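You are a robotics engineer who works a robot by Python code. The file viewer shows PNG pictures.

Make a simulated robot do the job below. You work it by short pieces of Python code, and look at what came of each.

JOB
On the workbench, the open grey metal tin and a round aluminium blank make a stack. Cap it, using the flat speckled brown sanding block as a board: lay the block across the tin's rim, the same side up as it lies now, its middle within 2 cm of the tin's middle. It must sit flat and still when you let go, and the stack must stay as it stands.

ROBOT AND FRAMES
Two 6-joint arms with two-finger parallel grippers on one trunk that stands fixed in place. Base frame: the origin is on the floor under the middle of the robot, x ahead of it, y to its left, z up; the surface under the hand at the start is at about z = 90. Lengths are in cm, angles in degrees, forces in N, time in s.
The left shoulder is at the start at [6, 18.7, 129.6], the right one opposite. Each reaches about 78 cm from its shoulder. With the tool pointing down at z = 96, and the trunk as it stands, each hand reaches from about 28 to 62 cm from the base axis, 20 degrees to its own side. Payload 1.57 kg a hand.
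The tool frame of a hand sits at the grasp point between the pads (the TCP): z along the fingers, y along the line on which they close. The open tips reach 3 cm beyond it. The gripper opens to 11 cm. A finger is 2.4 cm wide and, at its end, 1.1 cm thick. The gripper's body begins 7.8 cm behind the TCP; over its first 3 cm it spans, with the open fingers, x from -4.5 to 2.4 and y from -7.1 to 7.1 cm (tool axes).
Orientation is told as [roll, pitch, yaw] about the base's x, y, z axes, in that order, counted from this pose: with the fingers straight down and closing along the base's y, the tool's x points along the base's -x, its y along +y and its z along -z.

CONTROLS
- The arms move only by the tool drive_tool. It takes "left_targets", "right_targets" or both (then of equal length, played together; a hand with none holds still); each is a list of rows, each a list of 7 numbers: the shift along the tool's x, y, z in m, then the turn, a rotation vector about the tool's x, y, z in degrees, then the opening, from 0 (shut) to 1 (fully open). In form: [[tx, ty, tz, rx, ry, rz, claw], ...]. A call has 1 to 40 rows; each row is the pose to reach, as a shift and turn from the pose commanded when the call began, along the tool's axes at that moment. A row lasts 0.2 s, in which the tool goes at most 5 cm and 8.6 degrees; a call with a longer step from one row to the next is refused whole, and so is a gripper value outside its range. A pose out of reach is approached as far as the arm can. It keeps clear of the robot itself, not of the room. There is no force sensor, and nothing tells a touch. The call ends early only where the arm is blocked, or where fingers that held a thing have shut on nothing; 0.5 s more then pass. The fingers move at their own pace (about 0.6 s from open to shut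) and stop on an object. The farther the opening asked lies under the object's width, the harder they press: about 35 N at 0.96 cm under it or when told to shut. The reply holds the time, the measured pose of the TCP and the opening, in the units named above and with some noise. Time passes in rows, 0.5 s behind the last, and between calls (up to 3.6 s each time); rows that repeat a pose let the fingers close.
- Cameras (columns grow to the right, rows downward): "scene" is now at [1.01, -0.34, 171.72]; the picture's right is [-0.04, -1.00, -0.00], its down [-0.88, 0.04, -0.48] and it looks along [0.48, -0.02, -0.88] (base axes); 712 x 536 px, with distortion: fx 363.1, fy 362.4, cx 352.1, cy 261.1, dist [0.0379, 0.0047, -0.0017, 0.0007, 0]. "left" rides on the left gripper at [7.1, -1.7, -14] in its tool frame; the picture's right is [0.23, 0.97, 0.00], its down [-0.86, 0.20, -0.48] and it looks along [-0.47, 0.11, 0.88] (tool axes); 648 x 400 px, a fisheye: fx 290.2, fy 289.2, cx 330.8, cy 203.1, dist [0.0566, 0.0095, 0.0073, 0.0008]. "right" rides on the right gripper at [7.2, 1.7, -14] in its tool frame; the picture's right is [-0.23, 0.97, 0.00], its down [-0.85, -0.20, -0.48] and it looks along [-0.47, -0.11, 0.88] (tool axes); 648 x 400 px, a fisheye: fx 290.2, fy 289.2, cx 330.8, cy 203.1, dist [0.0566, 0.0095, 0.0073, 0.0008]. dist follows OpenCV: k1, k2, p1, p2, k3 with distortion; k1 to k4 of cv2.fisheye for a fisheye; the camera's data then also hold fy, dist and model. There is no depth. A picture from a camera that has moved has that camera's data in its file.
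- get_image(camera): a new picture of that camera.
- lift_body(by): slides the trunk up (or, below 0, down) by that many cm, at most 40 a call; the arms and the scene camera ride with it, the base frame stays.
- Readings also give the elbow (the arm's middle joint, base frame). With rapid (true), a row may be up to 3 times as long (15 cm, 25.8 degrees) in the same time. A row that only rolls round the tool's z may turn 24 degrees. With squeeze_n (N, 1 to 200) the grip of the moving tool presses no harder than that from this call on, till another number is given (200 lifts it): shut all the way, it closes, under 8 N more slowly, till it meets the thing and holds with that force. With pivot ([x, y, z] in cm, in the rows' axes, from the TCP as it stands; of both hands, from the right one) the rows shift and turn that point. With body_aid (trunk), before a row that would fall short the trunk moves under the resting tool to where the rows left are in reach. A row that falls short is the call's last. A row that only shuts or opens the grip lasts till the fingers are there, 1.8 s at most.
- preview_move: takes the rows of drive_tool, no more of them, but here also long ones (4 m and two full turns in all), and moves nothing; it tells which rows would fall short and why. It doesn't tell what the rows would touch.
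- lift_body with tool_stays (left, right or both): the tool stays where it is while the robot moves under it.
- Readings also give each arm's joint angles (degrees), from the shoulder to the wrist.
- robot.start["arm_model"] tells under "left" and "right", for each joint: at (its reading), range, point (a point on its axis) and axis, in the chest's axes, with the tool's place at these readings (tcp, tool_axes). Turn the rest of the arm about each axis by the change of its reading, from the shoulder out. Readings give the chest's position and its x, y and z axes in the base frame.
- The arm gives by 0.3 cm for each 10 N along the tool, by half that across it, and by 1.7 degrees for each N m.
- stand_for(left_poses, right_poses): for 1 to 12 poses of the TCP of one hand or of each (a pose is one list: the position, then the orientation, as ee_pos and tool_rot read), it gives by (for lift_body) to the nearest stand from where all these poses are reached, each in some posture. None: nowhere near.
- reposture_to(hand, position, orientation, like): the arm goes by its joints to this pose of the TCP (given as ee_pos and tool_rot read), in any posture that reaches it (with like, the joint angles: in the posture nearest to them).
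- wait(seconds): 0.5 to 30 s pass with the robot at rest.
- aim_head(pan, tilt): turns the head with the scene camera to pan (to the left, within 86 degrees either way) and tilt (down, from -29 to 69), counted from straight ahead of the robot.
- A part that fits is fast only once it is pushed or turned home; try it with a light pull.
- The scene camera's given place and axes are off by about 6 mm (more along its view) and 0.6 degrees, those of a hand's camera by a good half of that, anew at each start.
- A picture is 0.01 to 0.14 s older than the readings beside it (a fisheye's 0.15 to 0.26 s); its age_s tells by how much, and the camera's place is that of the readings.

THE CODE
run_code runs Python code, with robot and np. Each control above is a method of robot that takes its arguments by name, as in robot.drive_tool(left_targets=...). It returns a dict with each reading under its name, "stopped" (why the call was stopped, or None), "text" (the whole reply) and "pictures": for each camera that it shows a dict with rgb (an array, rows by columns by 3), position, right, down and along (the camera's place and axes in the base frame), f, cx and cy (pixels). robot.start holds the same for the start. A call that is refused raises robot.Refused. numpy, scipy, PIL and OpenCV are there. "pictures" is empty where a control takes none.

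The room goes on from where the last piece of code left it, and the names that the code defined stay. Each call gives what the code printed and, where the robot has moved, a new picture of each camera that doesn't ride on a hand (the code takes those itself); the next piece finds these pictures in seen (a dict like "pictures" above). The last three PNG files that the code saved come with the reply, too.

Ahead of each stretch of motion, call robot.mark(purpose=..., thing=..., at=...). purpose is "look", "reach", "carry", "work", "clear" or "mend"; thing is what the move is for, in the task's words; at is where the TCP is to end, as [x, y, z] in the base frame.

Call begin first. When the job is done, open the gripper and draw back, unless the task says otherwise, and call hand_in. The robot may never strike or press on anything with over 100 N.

Request:
begin()

```text
The code runs in /workdir/runs/start0.
time_s: 0.0
left_ee_pos: [45.68, 11.22, 118.9]
left_tool_rot: [-0.1, 0.0, 0.1]
left_finger_gap: 11.0
left_joint angles: [-10.6, 28.9, 0.0, 91.4, 0.0, 59.7, 10.6]
left_elbow: [22.24, 15.55, 152.81]
right_ee_pos: [41.53, -21.84, 124.8]
right_tool_rot: [0.0, 0.1, 0.0]
right_finger_gap: 10.98
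right_joint angles: [5.0, 16.1, 0.0, 97.3, 0.0, 66.6, -5.0]
right_elbow: [17.27, -19.8, 156.05]
trunk travel left (down, up): [-82.4, 16.6]
chest position: [0.26, -0.05, 129.59]
chest axes: [[1.0, 0.0, -0.0013], [0.0, 1.0, 0.0003], [0.0013, -0.0003, 1.0]]
head pan, tilt: [-2.5, 61.4]
at 0 s; pictures: scene
```

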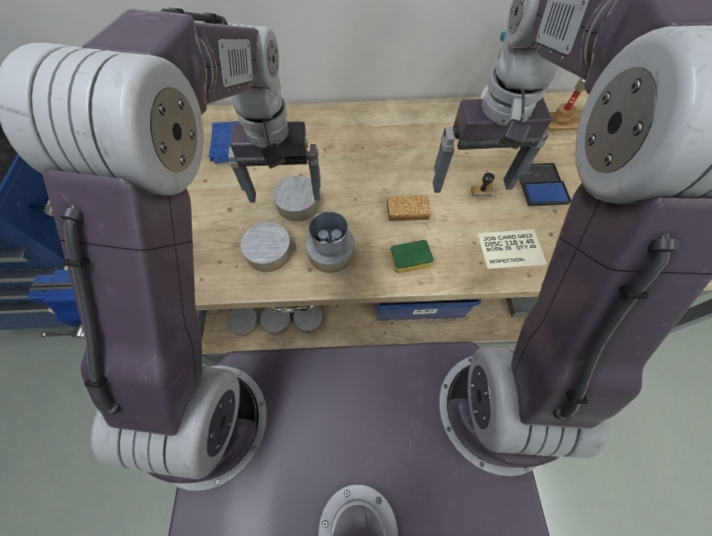

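```python
from PIL import Image
import cv2
print(robot.start.keys())
P={}
for c in ['scene','left','right']:
    r=robot.get_image(camera=c)
    p=r['pictures'][c]; P[c]=p
    print(c,{k:v for k,v in p.items() if k!='rgb'})
s=Image.fromarray(P['scene']['rgb']).crop((230,160,470,300)).resize((1440,840),Image.BICUBIC); s.save('s.png')
Image.fromarray(P['left']['rgb']).resize((1296,800),Image.BICUBIC).save('l.png')
Image.fromarray(P['right']['rgb']).resize((1296,800),Image.BICUBIC).save('r.png')
print(robot.start['arm_model'])
```

```text
dict_keys(['stopped', 'text', 'time_s', 'left_ee_pos', 'left_tool_rot', 'left_finger_gap', 'left_joint angles', 'left_elbow', 'right_ee_pos', 'right_tool_rot', 'right_finger_gap', 'right_joint angles', 'right_elbow', 'trunk travel left (down, up)', 'chest position', 'chest axes', 'head pan, tilt', 'pictures', 'arm_model'])
scene {'position': array([  1.01,  -0.34, 171.72]), 'right': array([-4.340e-02, -9.991e-01, -2.000e-04]), 'down': array([-0.878 ,  0.0382, -0.4771]), 'along': array([ 0.4767, -0.0205, -0.8788]), 'f': 363.1, 'cx': 352.1, 'cy': 261.1, 'fy': 362.4, 'dist': array([ 0.0379,  0.0047, -0.0017,  0.0007,  0.    ]), 'model': 'radial', 'age_s': 0.047}
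left {'position': array([ 38.43,   9.55, 132.72]), 'right': array([-0.2285,  0.9736,  0.0017]), 'down': array([0.8554, 0.2   , 0.4778]), 'along': array([ 0.4649,  0.1106, -0.8784]), 'f': 290.2, 'cx': 330.8, 'cy': 203.1, 'fy': 289.2, 'dist': array([0.0566, 0.0095, 0.0073, 0.0008]), 'model': 'fisheye', 'age_s': 0.203}
right {'position': array([ 34.43, -20.15, 138.83]), 'right': array([0.2264, 0.974 , 0.    ]), 'down': array([ 0.8558, -0.1989,  0.4776]), 'along': array([ 0.4651, -0.1081, -0.8786]), 'f': 290.2, 'cx': 330.8, 'cy': 203.1, 'fy': 289.2, 'dist': array([0.0566, 0.0095, 0.0073, 0.0008]), 'model': 'fisheye', 'age_s': 0.22}
{'left': {'at': [-10.62, 28.86, 0.0, 91.43, -0.03, 59.66, 10.63], 'range': [[-129.0, 129.0], [-18.0, 155.0], [0.0, 0.0], [2.0, 147.0], [-164.0, 164.0], [-55.0, 115.0], [-172.0, 172.0]], 'point': [[5.84, 18.77, -9.96], [5.83, 18.77, 0.04], [9.89, 18.01, 7.55], [22.23, 15.7, 23.47], [30.71, 14.11, 22.3], [45.22, 11.39, 13.71], [45.24, 11.39, 6.71]], 'axis': [[-0.0013, 0.0003, 1.0], [0.1842, 0.9829, 0.0], [0.0, 0.0, 0.0], [0.1842, 0.9829, 0.0], [-0.8494, 0.1592, 0.5032], [0.1845, 0.9828, 0.0003], [-0.0022, 0.0001, 1.0]], 'slides': [False, False, False, False, False, False, False], 'tcp': [45.28, 11.39, -10.59], 'tool_axes': [[-1.0, 0.0001, -0.0022], [0.0001, 1.0, -0.0001], [0.0022, -0.0001, -1.0]]}, 'right': {'at': [5.02, 16.07, 0.0, 97.3, 0.0, 66.61, -5.02], 'range': [[-129.0, 129.0], [-18.0, 155.0], [0.0, 0.0], [2.0, 147.0], [-164.0, 164.0], [-55.0, 115.0], [-172.0, 172.0]], 'point': [[5.84, -18.7, -9.95], [5.83, -18.7, 0.05], [8.18, -18.9, 8.29], [16.87, -19.67, 26.59], [25.54, -20.43, 26.48], [41.18, -21.8, 19.72], [41.19, -21.81, 12.72]], 'axis': [[0.0013, -0.0003, -1.0], [0.0875, 0.9962, -0.0002], [0.0, 0.0, 0.0], [0.0875, 0.9962, -0.0002], [0.915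, -0.0805, -0.3955], [0.0875, 0.9962, -0.0002], [0.0017, -0.0004, -1.0]], 'slides': [False, False, False, False, False, False, False], 'tcp': [41.22, -21.81, -4.58], 'tool_axes': [[-1.0, 0.0, -0.0017], [0.0, 1.0, -0.0004], [0.0017, -0.0004, -1.0]]}}
at 0 s; pictures: s.png, l.png, r.png
```

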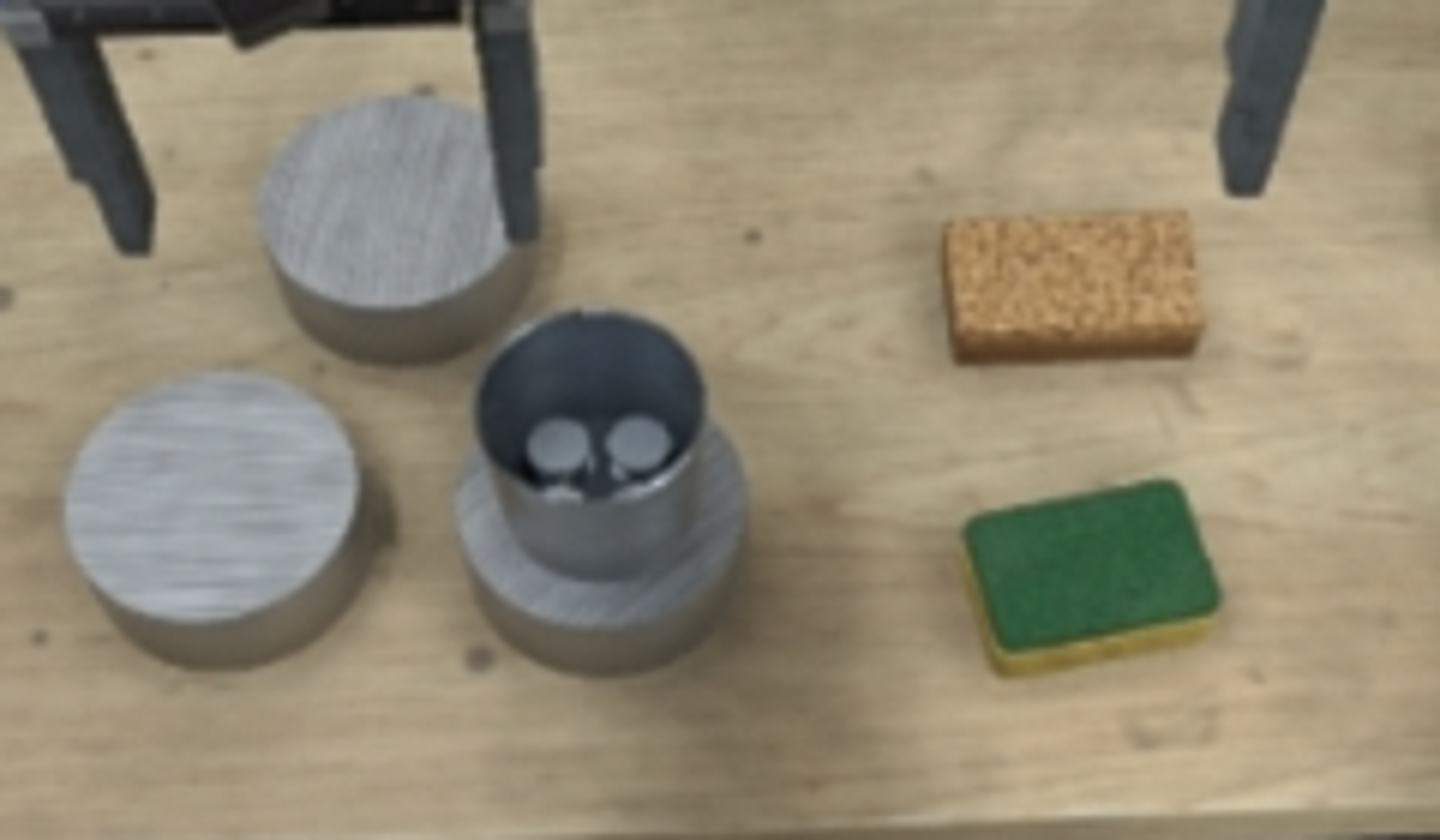

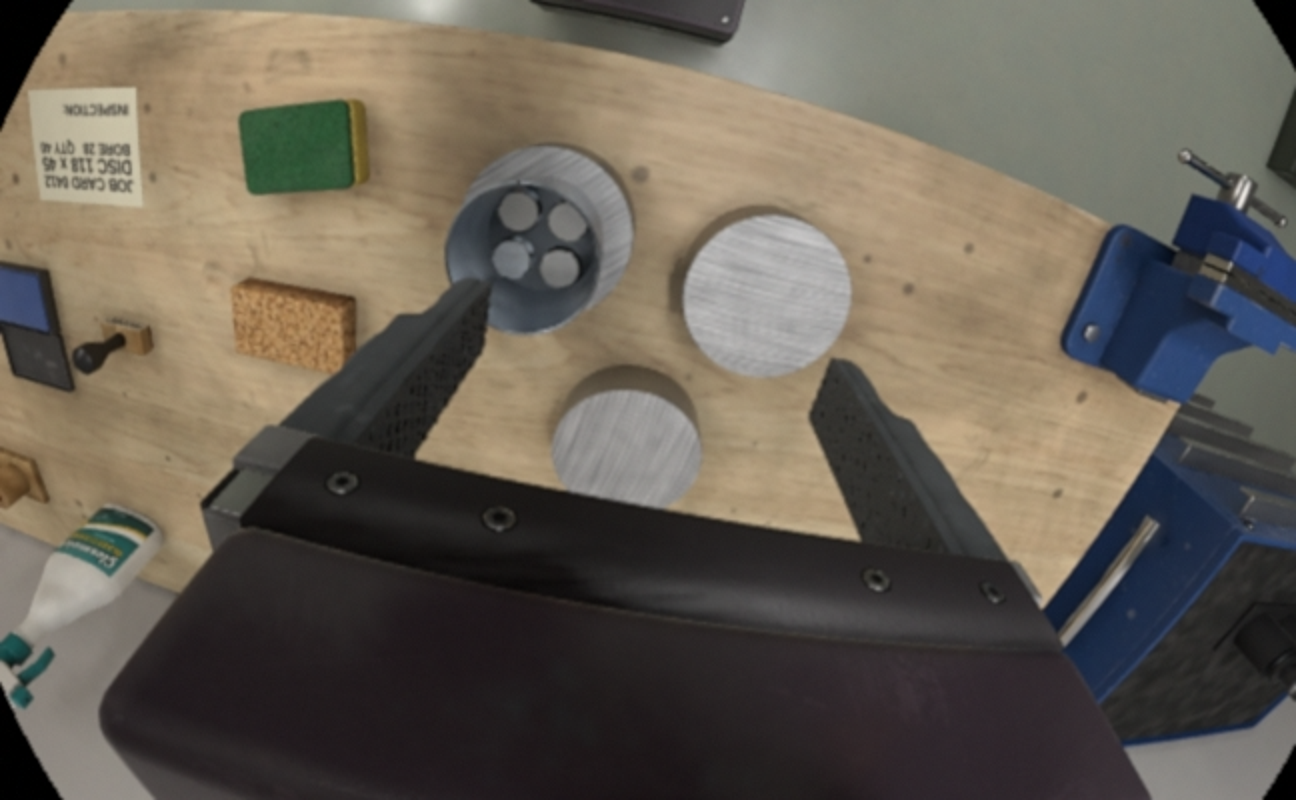

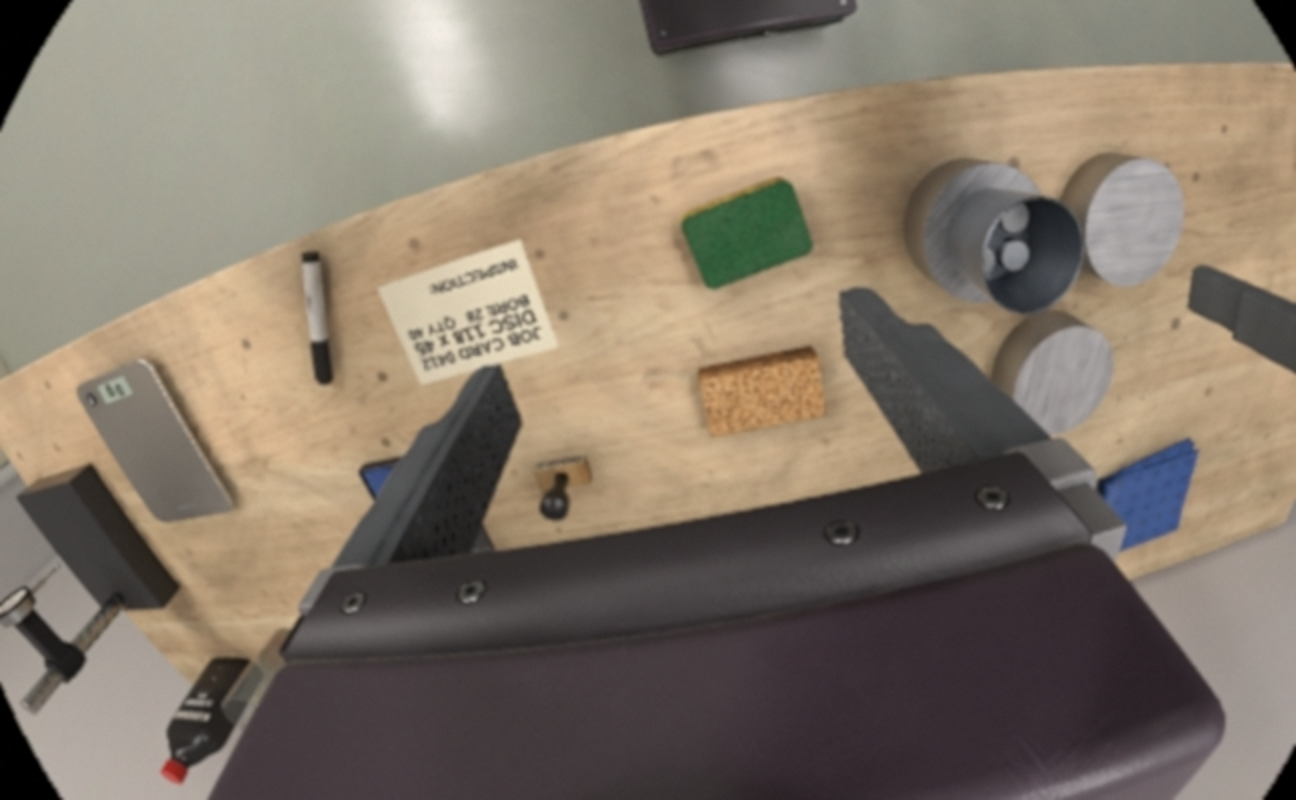

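```python
from scipy.spatial.transform import Rotation as Rot
from scipy.optimize import least_squares
def KD(p): return np.array([[p['f'],0,p['cx']],[0,p['fy'],p['cy']],[0,0,1.]]), np.array(p['dist'],float)
def RC(p): return np.array([p['right'],p['down'],p['along']],float)
def ray(p,uv):
    K,D=KD(p); uv=np.array(uv,float).reshape(-1,1,2)
    n=(cv2.fisheye.undistortPoints(uv,K,D) if p['model']=='fisheye' else cv2.undistortPoints(uv,K,D)).reshape(-1,2)
    d=np.c_[n,np.ones(len(n))]@RC(p); return d/np.linalg.norm(d,axis=1)[:,None]
def proj(p,X):
    K,D=KD(p); X=np.array(X,float).reshape(-1,3); c=(X-p['position'])@RC(p).T
    if p['model']=='fisheye': return cv2.fisheye.projectPoints(c.reshape(-1,1,3),np.zeros(3),np.zeros(3),K,D)[0].reshape(-1,2)
    return cv2.projectPoints(c,np.zeros(3),np.zeros(3),K,D)[0].reshape(-1,2)
def onz(p,uv,z):
    d=ray(p,uv); return p['position']+d*((z-p['position'][2])/d[:,2])[:,None]
def tri(obs):
    A=np.zeros((3,3));b=np.zeros(3)
    for p,uv in obs:
        d=ray(p,uv)[0];M=np.eye(3)-np.outer(d,d);A+=M;b+=M@p['position']
    X=np.linalg.solve(A,b)
    return X,[np.round(proj(p,X)[0]-uv,1) for p,uv in obs]
def zoom(p,box,k,name=None,curves=(),pts=()):
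    im=Image.fromarray(p['rgb']).crop(box); im=im.resize((im.width*k,im.height*k),Image.BICUBIC)
    a=np.array(im)
    f=lambda uv:((np.array(uv)+0.5-np.array(box[:2]))*k-0.5)
    for c in curves:
        cv2.polylines(a,[np.round(f(proj(p,c))).astype(np.int32)],True,(255,0,0),1,cv2.LINE_AA)
    for q in pts:
        cv2.circle(a,tuple(np.round(f(q)).astype(int)),2,(0,255,0),-1)
    if name: Image.fromarray(a).save(name)
    return a
def unz(box,k,uv): return (np.array(uv,float)+0.5)/k-0.5+np.array(box[:2])
B={'scene':(295,180,445,285),'left':(105,60,325,200),'right':(335,65,555,230)}
zoom(P['scene'],B['scene'],9,'s.png');zoom(P['left'],B['left'],6,'l.png');zoom(P['right'],B['right'],6,'r.png');
```

```text
at 0 s; pictures: s.png, l.png, r.png
```

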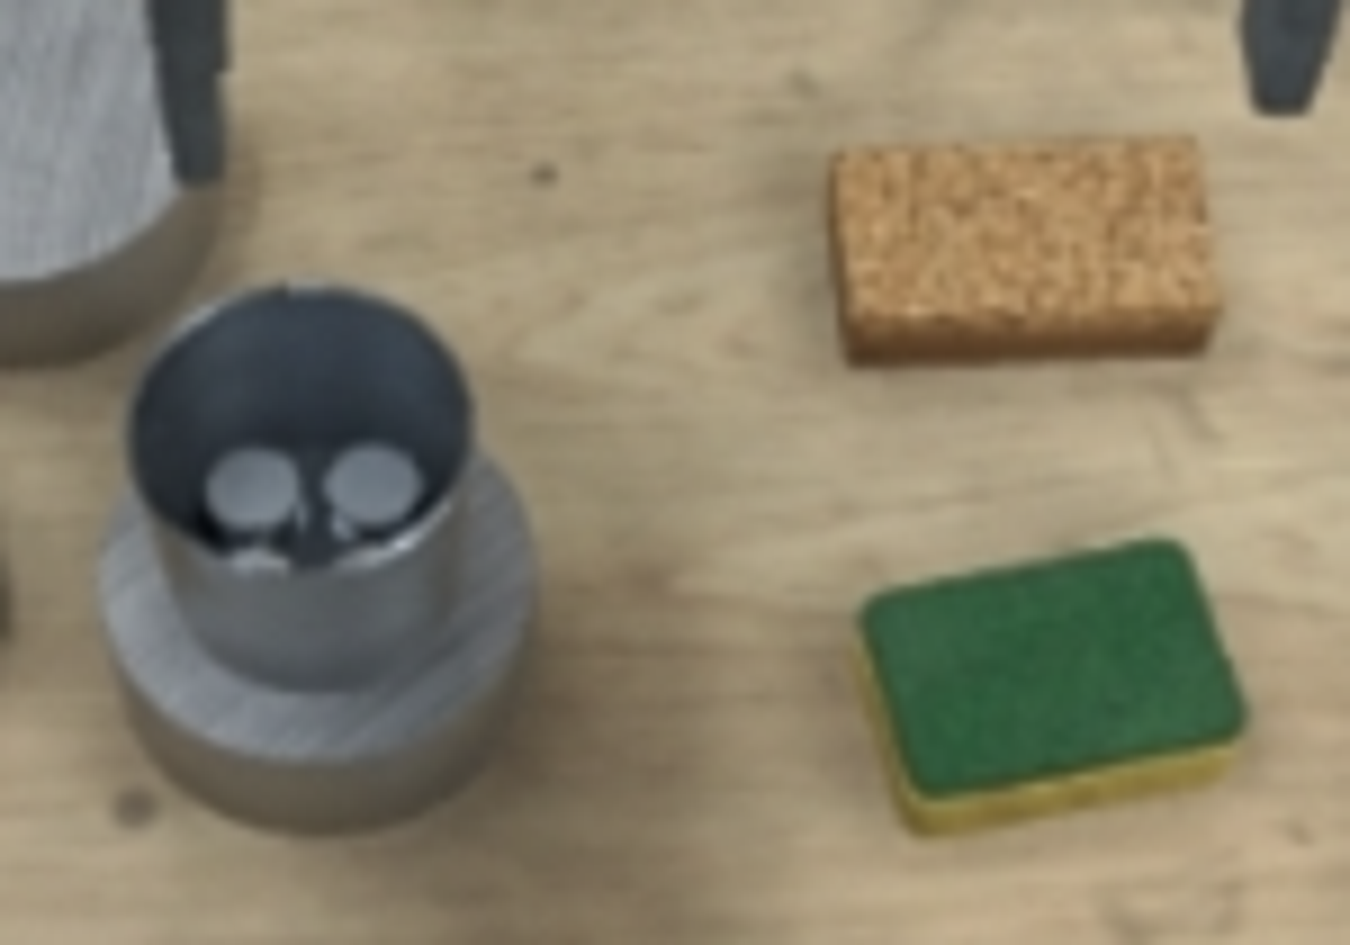

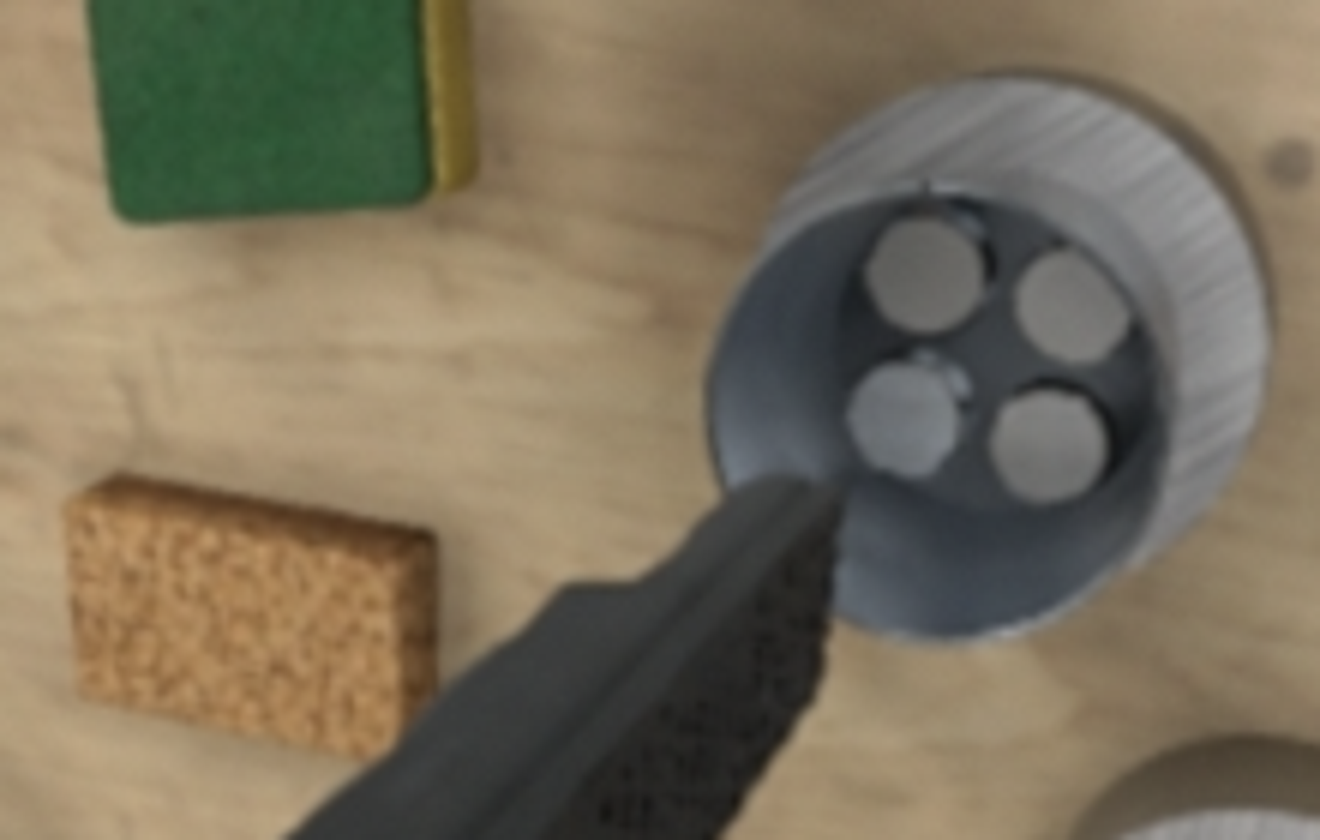

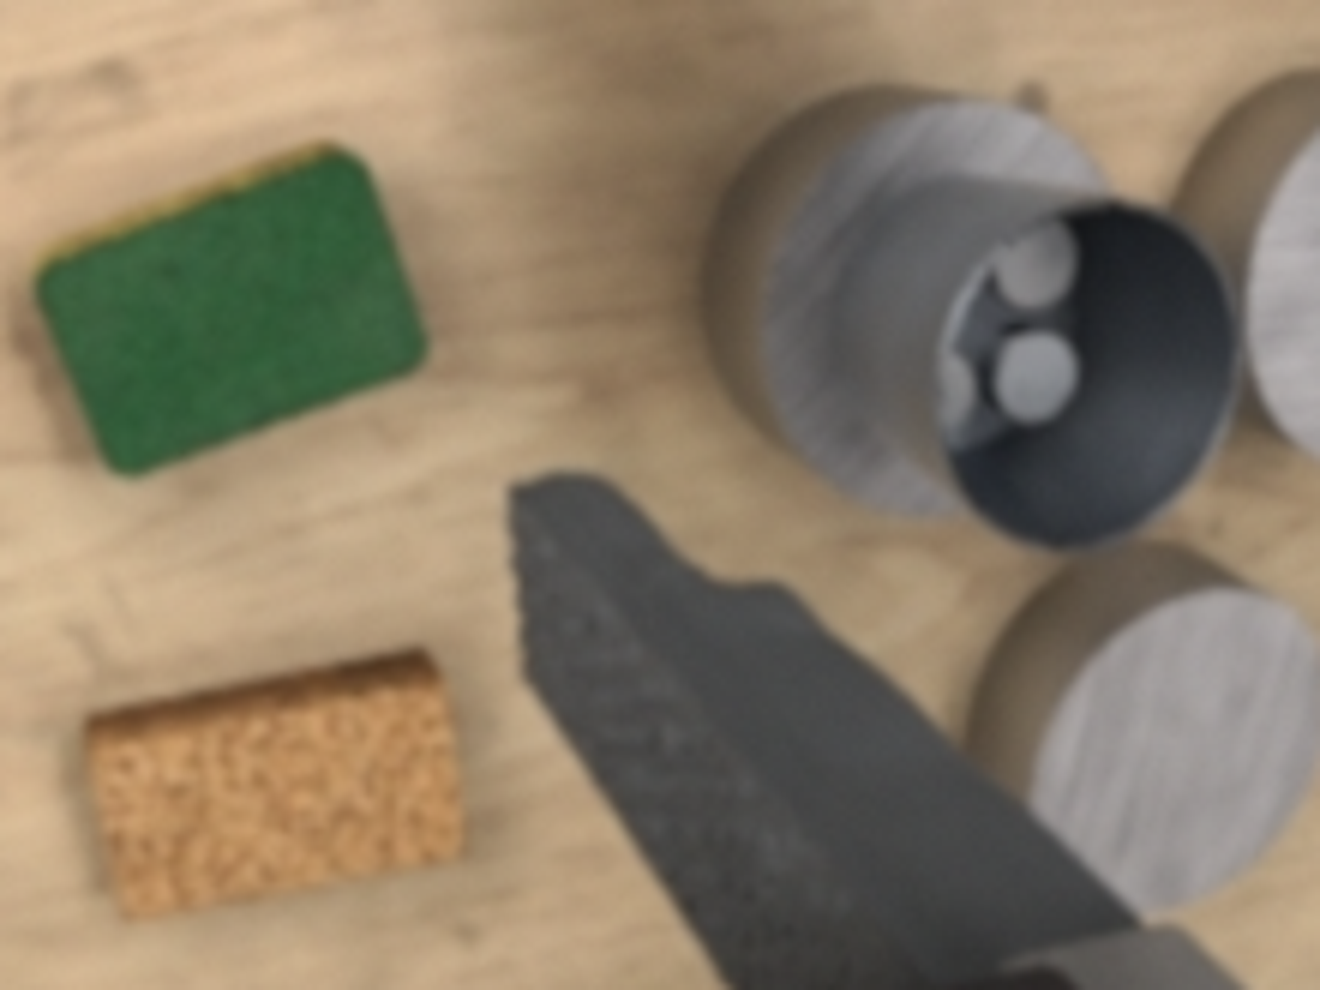

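```python
K_={'scene':9,'left':6,'right':6}
U=lambda c,uv:unz(B[c],K_[c],uv)
def T(**k):
    X,e=tri([(P[c],U(c,uv)) for c,uv in k.items()]); return np.round(X,2),e
print('knot',T(scene=(134,806),left=(1290,162),right=(1030,98)))
print('knot2',T(scene=(543,174)) if 0 else '')
print('far-left top',T(scene=(832,152),left=(400,765),right=(466,858)))
print('far-right top',T(scene=(1198,136),left=(78,695),right=(120,920)))
print('near-right top',T(scene=(1222,303),left=(64,505),right=(88,752)))
print('near-left top',T(scene=(850,320),left=(396,562),right=(443,682)))
print('near-left bot',T(scene=(848,366),left=(437,533),right=(428,648)))
print('near-right bot',T(scene=(1208,352),left=(115,474),right=(86,718)))
rim={'scene':[(128,430),(160,350),(225,297),(300,281),(380,296),(445,345),(474,415),(450,500),(400,547),(310,570),(230,560),(160,510)],
'left':[(706,410),(730,320),(790,240),(860,200),(930,188),(1020,205),(1100,265),(1160,360),(1168,440),(1140,540),(1080,605),(1010,635),(930,642),(850,620),(718,480)],
'right':[(940,380),(960,305),(1000,250),(1060,212),(1120,200),(1190,228),(1232,300),(1234,380),(1200,465),(1140,528),(1070,551),(1000,532),(955,475)]}
def circ(c,r,n=100):
    t=np.linspace(0,2*np.pi,n,endpoint=False); return np.c_[c[0]+r*np.cos(t),c[1]+r*np.sin(t),np.full(n,c[2])]
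def fitc(obs,x0):
    def f(x): return np.concatenate([np.linalg.norm(onz(p,uv,x[2])[:,:2]-x[:2],axis=1)-x[3] for p,uv in obs])
    s=least_squares(f,x0); return np.round(s.x,2),np.round(np.std(s.fun),3)
for cs in [('scene','left','right'),('left','right'),('scene','left'),('scene','right')]:
    print(cs,fitc([(P[c],U(c,rim[c])) for c in cs],[43,3,103,4]))
bl={'scene':[(98,590),(130,680),(210,742),(310,760),(420,735),(505,660),(535,570),(510,490),(115,520)],
'left':[(770,240),(830,145),(920,90),(1020,78),(1120,105),(1210,185),(1262,290),(1262,400),(1215,500)],
'right':[(762,350),(785,250),(850,160),(930,108),(1000,104),(1070,140),(1105,185),(785,440),(850,505),(920,520)]}
for cs in [('scene','left','right'),('left','right')]:
    print('blank',cs,fitc([(P[c],U(c,bl[c])) for c in cs],[43,3,95,6]))
```

```text
knot (array([42.85,  8.8 , 91.36]), [array([-1.3, -0.2]), array([-1.9,  0.2]), array([-0.6, -0.7])])
knot2 
far-left top (array([ 62.39, -11.76,  93.83]), [array([-2.3,  1. ]), array([-2.7,  1.6]), array([-1.7, -0.3])])
far-right top (array([ 62.5 , -22.64,  93.56]), [array([-2.9,  1.6]), array([-2.4,  1.1]), array([-2.3,  0.9])])
near-right top (array([ 56.63, -22.5 ,  93.49]), [array([-3.1,  0.9]), array([-2.3,  0.6]), array([-2.7,  0.6])])
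near-left top (array([ 56.48, -11.82,  93.65]), [array([-2.3,  0.7]), array([-2.5,  1.2]), array([-1.7, -0.3])])
near-left bot (array([ 56.36, -11.8 ,  91.49]), [array([-2.7,  0.7]), array([-2.9,  0.8]), array([-2. , -0.1])])
near-right bot (array([ 56.51, -22.45,  91.21]), [array([-3.2,  0.9]), array([-2.4,  1. ]), array([-2.9,  0.2])])
('scene', 'left', 'right') (array([ 47.69,   3.6 , 102.5 ,   4.32]), np.float64(0.264))
('left', 'right') (array([ 47.7 ,   3.86, 102.27,   4.29]), np.float64(0.128))
('scene', 'left') (array([ 47.84,   3.53, 102.06,   4.39]), np.float64(0.297))
('scene', 'right') (array([ 47.44,   3.17, 103.19,   4.27]), np.float64(0.137))
blank ('scene', 'left', 'right') (array([47.76,  3.56, 95.6 ,  5.86]), np.float64(0.288))
blank ('left', 'right') (array([47.84,  3.81, 95.61,  5.86]), np.float64(0.181))
at 0 s; pictures: none, as the robot has not moved
```

```python
for yaw in (90,-90):
    for x in (59.0,59.5,60.0,60.5):
        r=robot.stand_for(right_poses=[[x,-17.2,94.6,0,0,yaw],[x,-17.2,99,0,0,yaw],[47.7,3.6,106,0,0,yaw],[47.7,3.6,114,0,0,yaw]])
        print(yaw,x,r['text'])
def avg(c,n=6):
    L=[robot.get_image(camera=c)['pictures'][c] for _ in range(n)]
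    p=dict(L[0]); p['rgb']=np.mean([l['rgb'].astype(float) for l in L],0).round().astype(np.uint8)
    for k in ('position','right','down','along'): p[k]=np.mean([l[k] for l in L],0)
    return p
P={c:avg(c) for c in P}
def rect(p,z,x0=32,x1=80,y0=-50,y1=40,s=12):
    xs=np.arange(x1,x0,-1/s); ys=np.arange(y1,y0,-1/s)
    Y,X=np.meshgrid(ys,xs); uv=proj(p,np.c_[X.ravel(),Y.ravel(),np.full(X.size,z)]).reshape(X.shape+(2,)).astype(np.float32)
    return cv2.remap(p['rgb'],uv[...,0],uv[...,1],cv2.INTER_CUBIC)
for c in P: Image.fromarray(rect(P[c],91.2)).save(c[0]+'.png')
```

```text
90 59.0 by: None
90 59.5 by: None
90 60.0 by: None
90 60.5 by: None
-90 59.0 by: None
-90 59.5 by: None
-90 60.0 by: None
-90 60.5 by: None
at 0 s; pictures: scene, s.png, l.png, r.png
```

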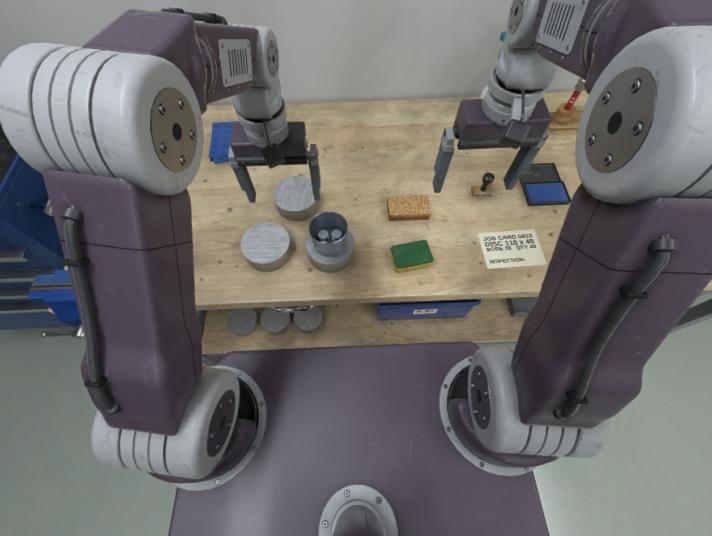

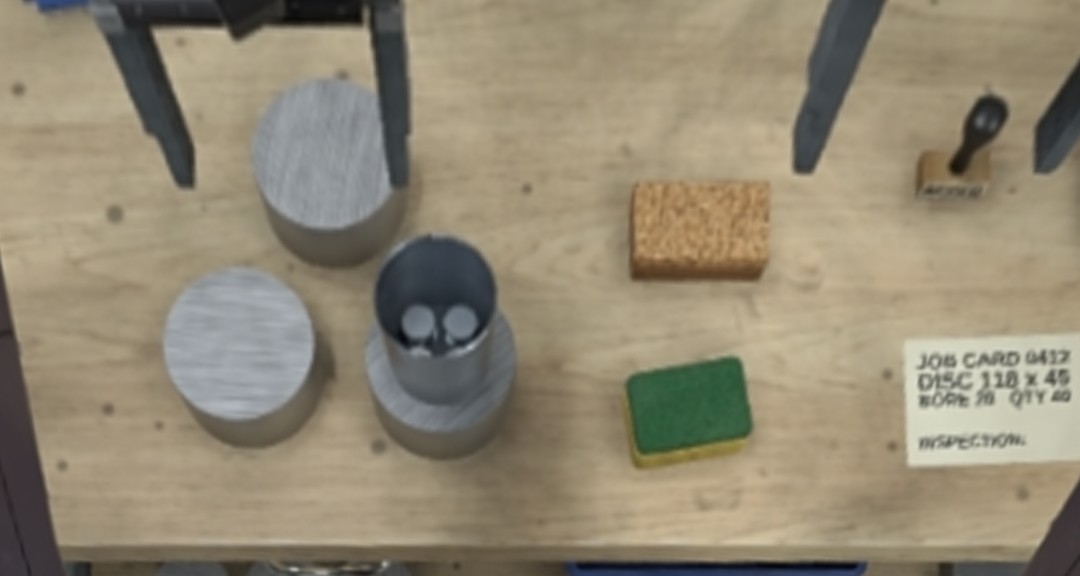

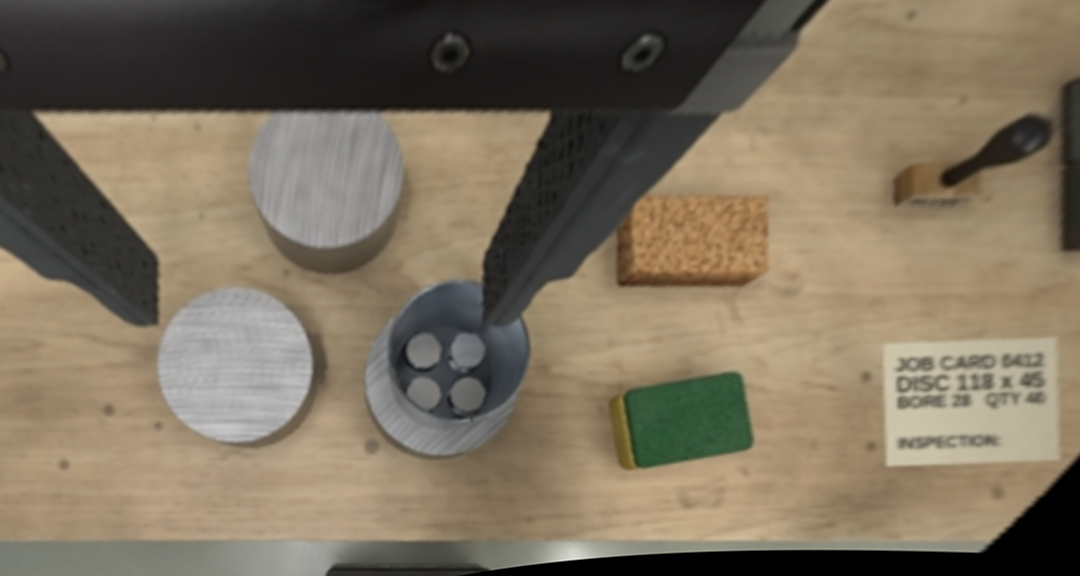

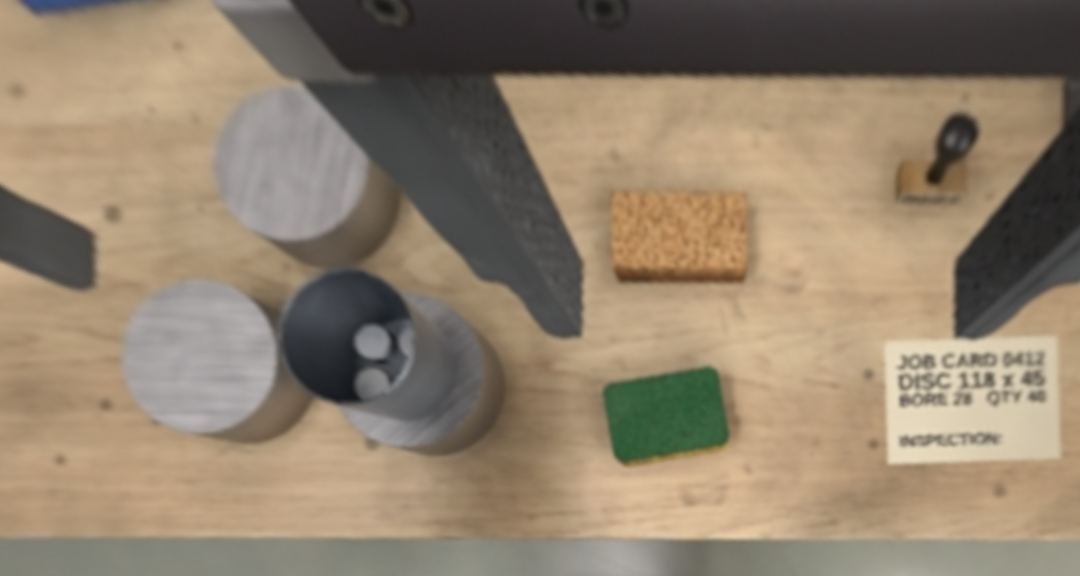

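```python
R0=np.diag([-1.,1,-1])
def Rm(rpy): return Rot.from_euler('xyz',rpy,degrees=True).as_matrix()@R0
def rpy(R): return Rot.from_matrix(R@R0.T).as_euler('xyz',degrees=True)
def Rlean(yaw,lean,side=0): # lean>0: fingers point outward (+x)
    return Rot.from_euler('x',side,degrees=True).as_matrix()@Rot.from_euler('y',-lean,degrees=True).as_matrix()@Rm([0,0,yaw])
print(Rlean(90,10)[:,2])
for x in (55,56,57,57.5,58,58.5,59,59.4):
    print(x,robot.stand_for(right_poses=[[x,-16.9,94.6,0,0,90]])['text'])
for lean in (1,2,3,4,5,6,8,10,12,15):
    o=list(rpy(Rlean(90,lean)))
    print(lean,np.round(o,1),robot.stand_for(right_poses=[[59.4,-16.9,94.6]+o])['text'],robot.stand_for(right_poses=[[59.4,-16.9,94.6]+o,[47.7,3.8,106,0,0,90],[47.7,3.8,114,0,0,90]])['text'])
```

```text
[ 0.17364818  0.         -0.98480775]
55 by: -10.0
56 by: -10.0
57 by: -10.0
57.5 by: None
58 by: None
58.5 by: None
59 by: None
59.4 by: None
1 [-1.  0. 90.] by: None by: None
2 [-2.  0. 90.] by: None by: None
3 [-3.  0. 90.] by: None by: None
4 [-4.  0. 90.] by: None by: None
5 [-5.  0. 90.] by: -10.0 by: -10.0
6 [-6.  0. 90.] by: -10.0 by: -10.0
8 [-8.  0. 90.] by: -10.0 by: -10.0
10 [-10.   0.  90.] by: -10.0 by: -10.0
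12 [-12.   0.  90.] by: -10.0 by: -10.0
15 [-15.   0.  90.] by: -10.0 by: -10.0
at 0 s; pictures: scene
```

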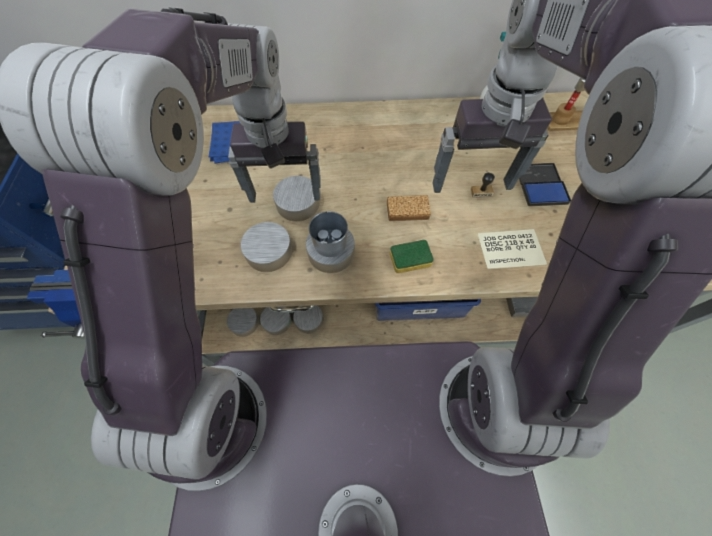

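```python
cur={'left':(np.array(robot.start['left_ee_pos']),Rm(robot.start['left_tool_rot'])),'right':(np.array(robot.start['right_ee_pos']),Rm(robot.start['right_tool_rot']))}
def row(h,p,R,g):
    p0,Rr=cur[h]
    return list(map(float,np.r_[Rr.T@(np.array(p)-p0)/100,Rot.from_matrix(Rr.T@R).as_rotvec(degrees=True),g]))
for lean in (0,1,2,3,4,5,6,8):
    R=Rlean(90,lean)
    r=robot.preview_move(right_targets=[row('right',[57,-16.9,106],R,0.8),row('right',[59.3,-16.9,100],R,0.8),row('right',[59.3,-16.9,94.7],R,0.8)])
    print(lean,r['text'],'\n')
```

```text
0 every row is in reach 

1 every row is in reach 

2 every row is in reach 

3 every row is in reach 

4 every row is in reach 

5 every row is in reach 

6 every row is in reach 

8 every row is in reach
at 0 s; pictures: scene
```

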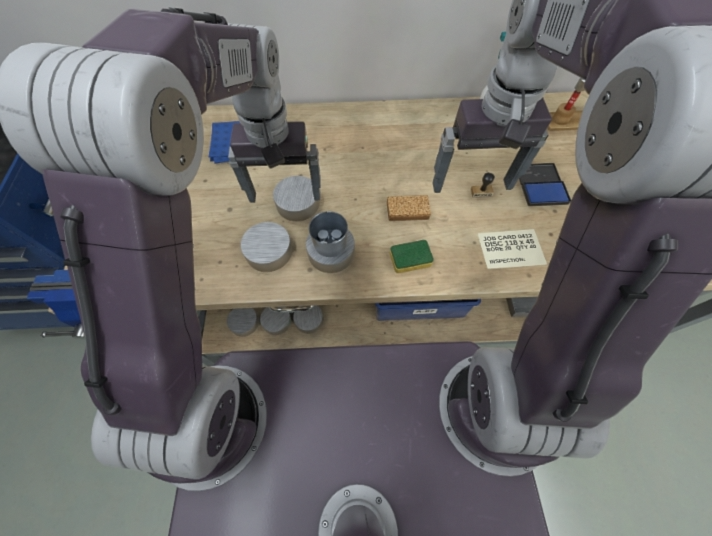

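```python
for lean in (0,3):
  for x in (59.6,60,60.4,60.8,61.2,61.6,62):
    R=Rlean(90,lean)
    r=robot.preview_move(right_targets=[row('right',[57,-16.9,106],R,0.8),row('right',[x,-16.9,100],R,0.8),row('right',[x,-16.9,94.7],R,0.8)])
    print(lean,x,r['text'])
m=robot.start['arm_model']['right']; pt=np.array(m['point'])
print(np.linalg.norm(pt[3]-pt[1]),np.linalg.norm(pt[5]-pt[3]),np.linalg.norm(np.array(m['tcp'])-pt[5]))
a=pt[3]-pt[1];b=pt[5]-pt[3];print('bend now',np.degrees(np.arccos(a@b/np.linalg.norm(a)/np.linalg.norm(b))),'at',m['at'][3])
```

```text
0 59.6 right hand would fall short: row 3 (row 3: the arm is stretched; short by 1.7 cm and 0.0 degrees; the last pose is in reach with the trunk moved by -5.0 cm; with body_aid the robot looks for a place from which the rows are in reach)
0 60 right hand would fall short: row 3 (row 3: the arm is stretched; short by 3.6 cm and 0.0 degrees; the last pose is in reach with the trunk moved by -5.0 cm; with body_aid the robot looks for a place from which the rows are in reach)
0 60.4 right hand would fall short: row 2, 3 (row 2: the arm is stretched; short by 0.6 cm and 0.0 degrees; the last pose is in reach with the trunk moved by -10.0 cm; with body_aid the robot looks for a place from which the rows are in reach)
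0 60.8 right hand would fall short: row 2, 3 (row 2: the arm is stretched; short by 1.2 cm and 0.0 degrees; no clear posture reaches the last pose from here; it does with the tool turned by [0.0, -15.0, 0.0] degrees about the base axes; with body_aid the robot looks for a place from which the rows are in reach)
0 61.2 right hand would fall short: row 2, 3 (row 2: the arm is stretched; short by 1.8 cm and 0.0 degrees; no clear posture reaches the last pose from here; it does with the tool turned by [0.0, -15.0, 0.0] degrees about the base axes; with body_aid the robot looks for a place from which the rows are in reach)
0 61.6 right hand would fall short: row 2, 3 (row 2: the arm is stretched; short by 2.3 cm and 0.0 degrees; no clear posture reaches the last pose from here; it does with the tool turned by [0.0, -30.0, 0.0] degrees about the base axes; with body_aid the robot looks for a place from which the rows are in reach)
0 62 right hand would fall short: row 2, 3 (row 2: the arm is stretched; short by 2.8 cm and 0.0 degrees; no clear posture reaches the last pose from here; it does with the tool turned by [0.0, -30.0, 0.0] degrees about the base axes; with body_aid the robot looks for a place from which the rows are in reach)
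3 59.6 every row is in reach
3 60 every row is in reach
3 60.4 every row is in reach
3 60.8 right hand would fall short: row 3 (row 3: the arm is stretched; short by 1.6 cm and 0.0 degrees; the last pose is in reach with the trunk moved by -5.0 cm; with body_aid the robot looks for a place from which the rows are in reach)
3 61.2 right hand would fall short: row 3 (row 3: the arm is stretched; short by 3.5 cm and 0.0 degrees; the last pose is in reach with the trunk moved by -5.0 cm; with body_aid the robot looks for a place from which the rows are in reach)
3 61.6 right hand would fall short: row 2, 3 (row 2: the arm is stretched; short by 0.4 cm and 0.0 degrees; the last pose is in reach with the trunk moved by -10.0 cm; with body_aid the robot looks for a place from which the rows are in reach)
3 62 right hand would fall short: row 2, 3 (row 2: the arm is stretched; short by 0.9 cm and 0.0 degrees; no clear posture reaches the last pose from here; it does with the tool turned by [0.0, -15.0, 0.0] degrees about the base axes; with body_aid the robot looks for a place from which the rows are in reach)
28.760982250263982 25.351723807268016 24.30003497939869
bend now 83.058674866986 at 97.3
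at 0 s; pictures: scene
```

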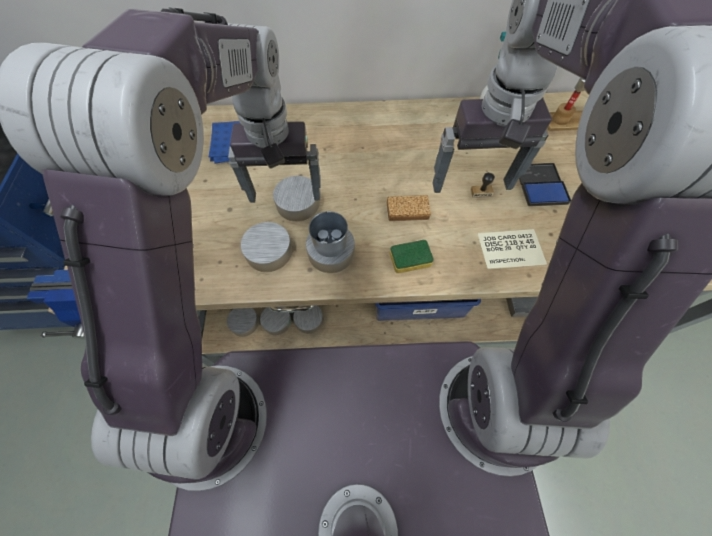

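```python
from scipy.spatial.transform import Slerp
grip={'left':1.0,'right':1.0}
def prof(n,k=3):
    v=np.minimum(np.minimum(np.arange(1,n+1),np.arange(n,0,-1)),k).astype(float); return np.cumsum(v)/v.sum()
def line(h,p,R,g,n,k=3):
    p0,Rr=cur[h]; sl=Slerp([0,1],Rot.from_matrix([Rr,R]))
    return [row(h,p0+(np.array(p)-p0)*s,sl(min(s,1)).as_matrix(),grip[h]+(g-grip[h])*min(s,1)) for s in prof(n,k)]
def show(r): print(r['stopped']);print(r['text'])
views=[('scene',P['scene']),('left',P['left']),('right',P['right'])]
Rg=Rm([0,0,90])
pr=np.array([57.5,-16.9,113.0]); pl=np.array([45.7,27.0,118.9])
rr=line('right',pr,Rg,0.82,13); ll=line('left',pl,cur['left'][1],1.0,13)
pv=robot.preview_move(right_targets=rr,left_targets=ll)['text'];print(pv)
assert 'every row' in pv
robot.mark(purpose='reach',thing='sanding block',at=[59.3,-16.9,94.7])
r=robot.drive_tool(right_targets=rr,left_targets=ll);show(r)
cur['right']=(pr,Rg);cur['left']=(pl,cur['left'][1]);grip['right']=0.82
P1={c:avg(c,4) for c in P}; views+=list(P1.items())
assert r['stopped'] is None
r=robot.lift_body(by=-8);show(r)
P2={c:avg(c,4) for c in P}; views+=list(P2.items())
Image.fromarray(P2['left']['rgb']).resize((1296,800),Image.BICUBIC).save('l.png')
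Image.fromarray(P1['right']['rgb']).resize((1296,800),Image.BICUBIC).save('r1.png')
Image.fromarray(P2['right']['rgb']).resize((1296,800),Image.BICUBIC).save('r.png')
```

```text
every row is in reach
None
time_s: 4.0
left_ee_pos: [45.52, 27.18, 118.99]
left_tool_rot: [-0.1, 0.1, 0.1]
left_finger_gap: 11.0
left_joint angles: [11.9, 28.8, 0.0, 91.1, 0.0, 60.2, -11.9]
left_elbow: [22.31, 22.14, 152.71]
right_ee_pos: [57.42, -16.94, 113.06]
right_tool_rot: [-0.2, 0.1, 90.1]
right_finger_gap: 8.87
right_joint angles: [-2.0, 58.6, 0.0, 48.2, -0.1, 72.9, -87.9]
right_elbow: [31.96, -18.14, 141.31]
left joints allow a turn about the tool's z of: [160.0, -180.0]
right joints allow a turn about the tool's z of: [260.0, -80.0]
trunk travel left (down, up): [-82.4, 16.6]
chest position: [0.24, -0.04, 129.63]
chest axes: [[1.0, 0.0, -0.0019], [0.0, 1.0, -0.0003], [0.0019, 0.0003, 1.0]]
head pan, tilt: [-2.5, 61.4]
None
time_s: 5.6
left_ee_pos: [45.41, 27.03, 111.11]
left_tool_rot: [-0.1, 0.1, 0.1]
left_finger_gap: 11.0
left_joint angles: [11.9, 28.6, 0.0, 91.2, 0.0, 60.2, -11.9]
left_elbow: [22.09, 22.24, 144.57]
right_ee_pos: [57.48, -16.98, 105.19]
right_tool_rot: [-0.2, 0.1, 90.1]
right_finger_gap: 8.87
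right_joint angles: [-2.0, 58.6, 0.0, 47.9, -0.1, 73.1, -87.9]
right_elbow: [32.08, -18.12, 133.61]
trunk travel left (down, up): [-74.4, 24.6]
chest position: [0.23, -0.08, 121.61]
chest axes: [[1.0, 0.0, -0.0017], [0.0, 1.0, -0.0002], [0.0017, 0.0002, 1.0]]
head pan, tilt: [-2.5, 61.4]
at 6 s; pictures: scene, l.png, r1.png, r.png
```

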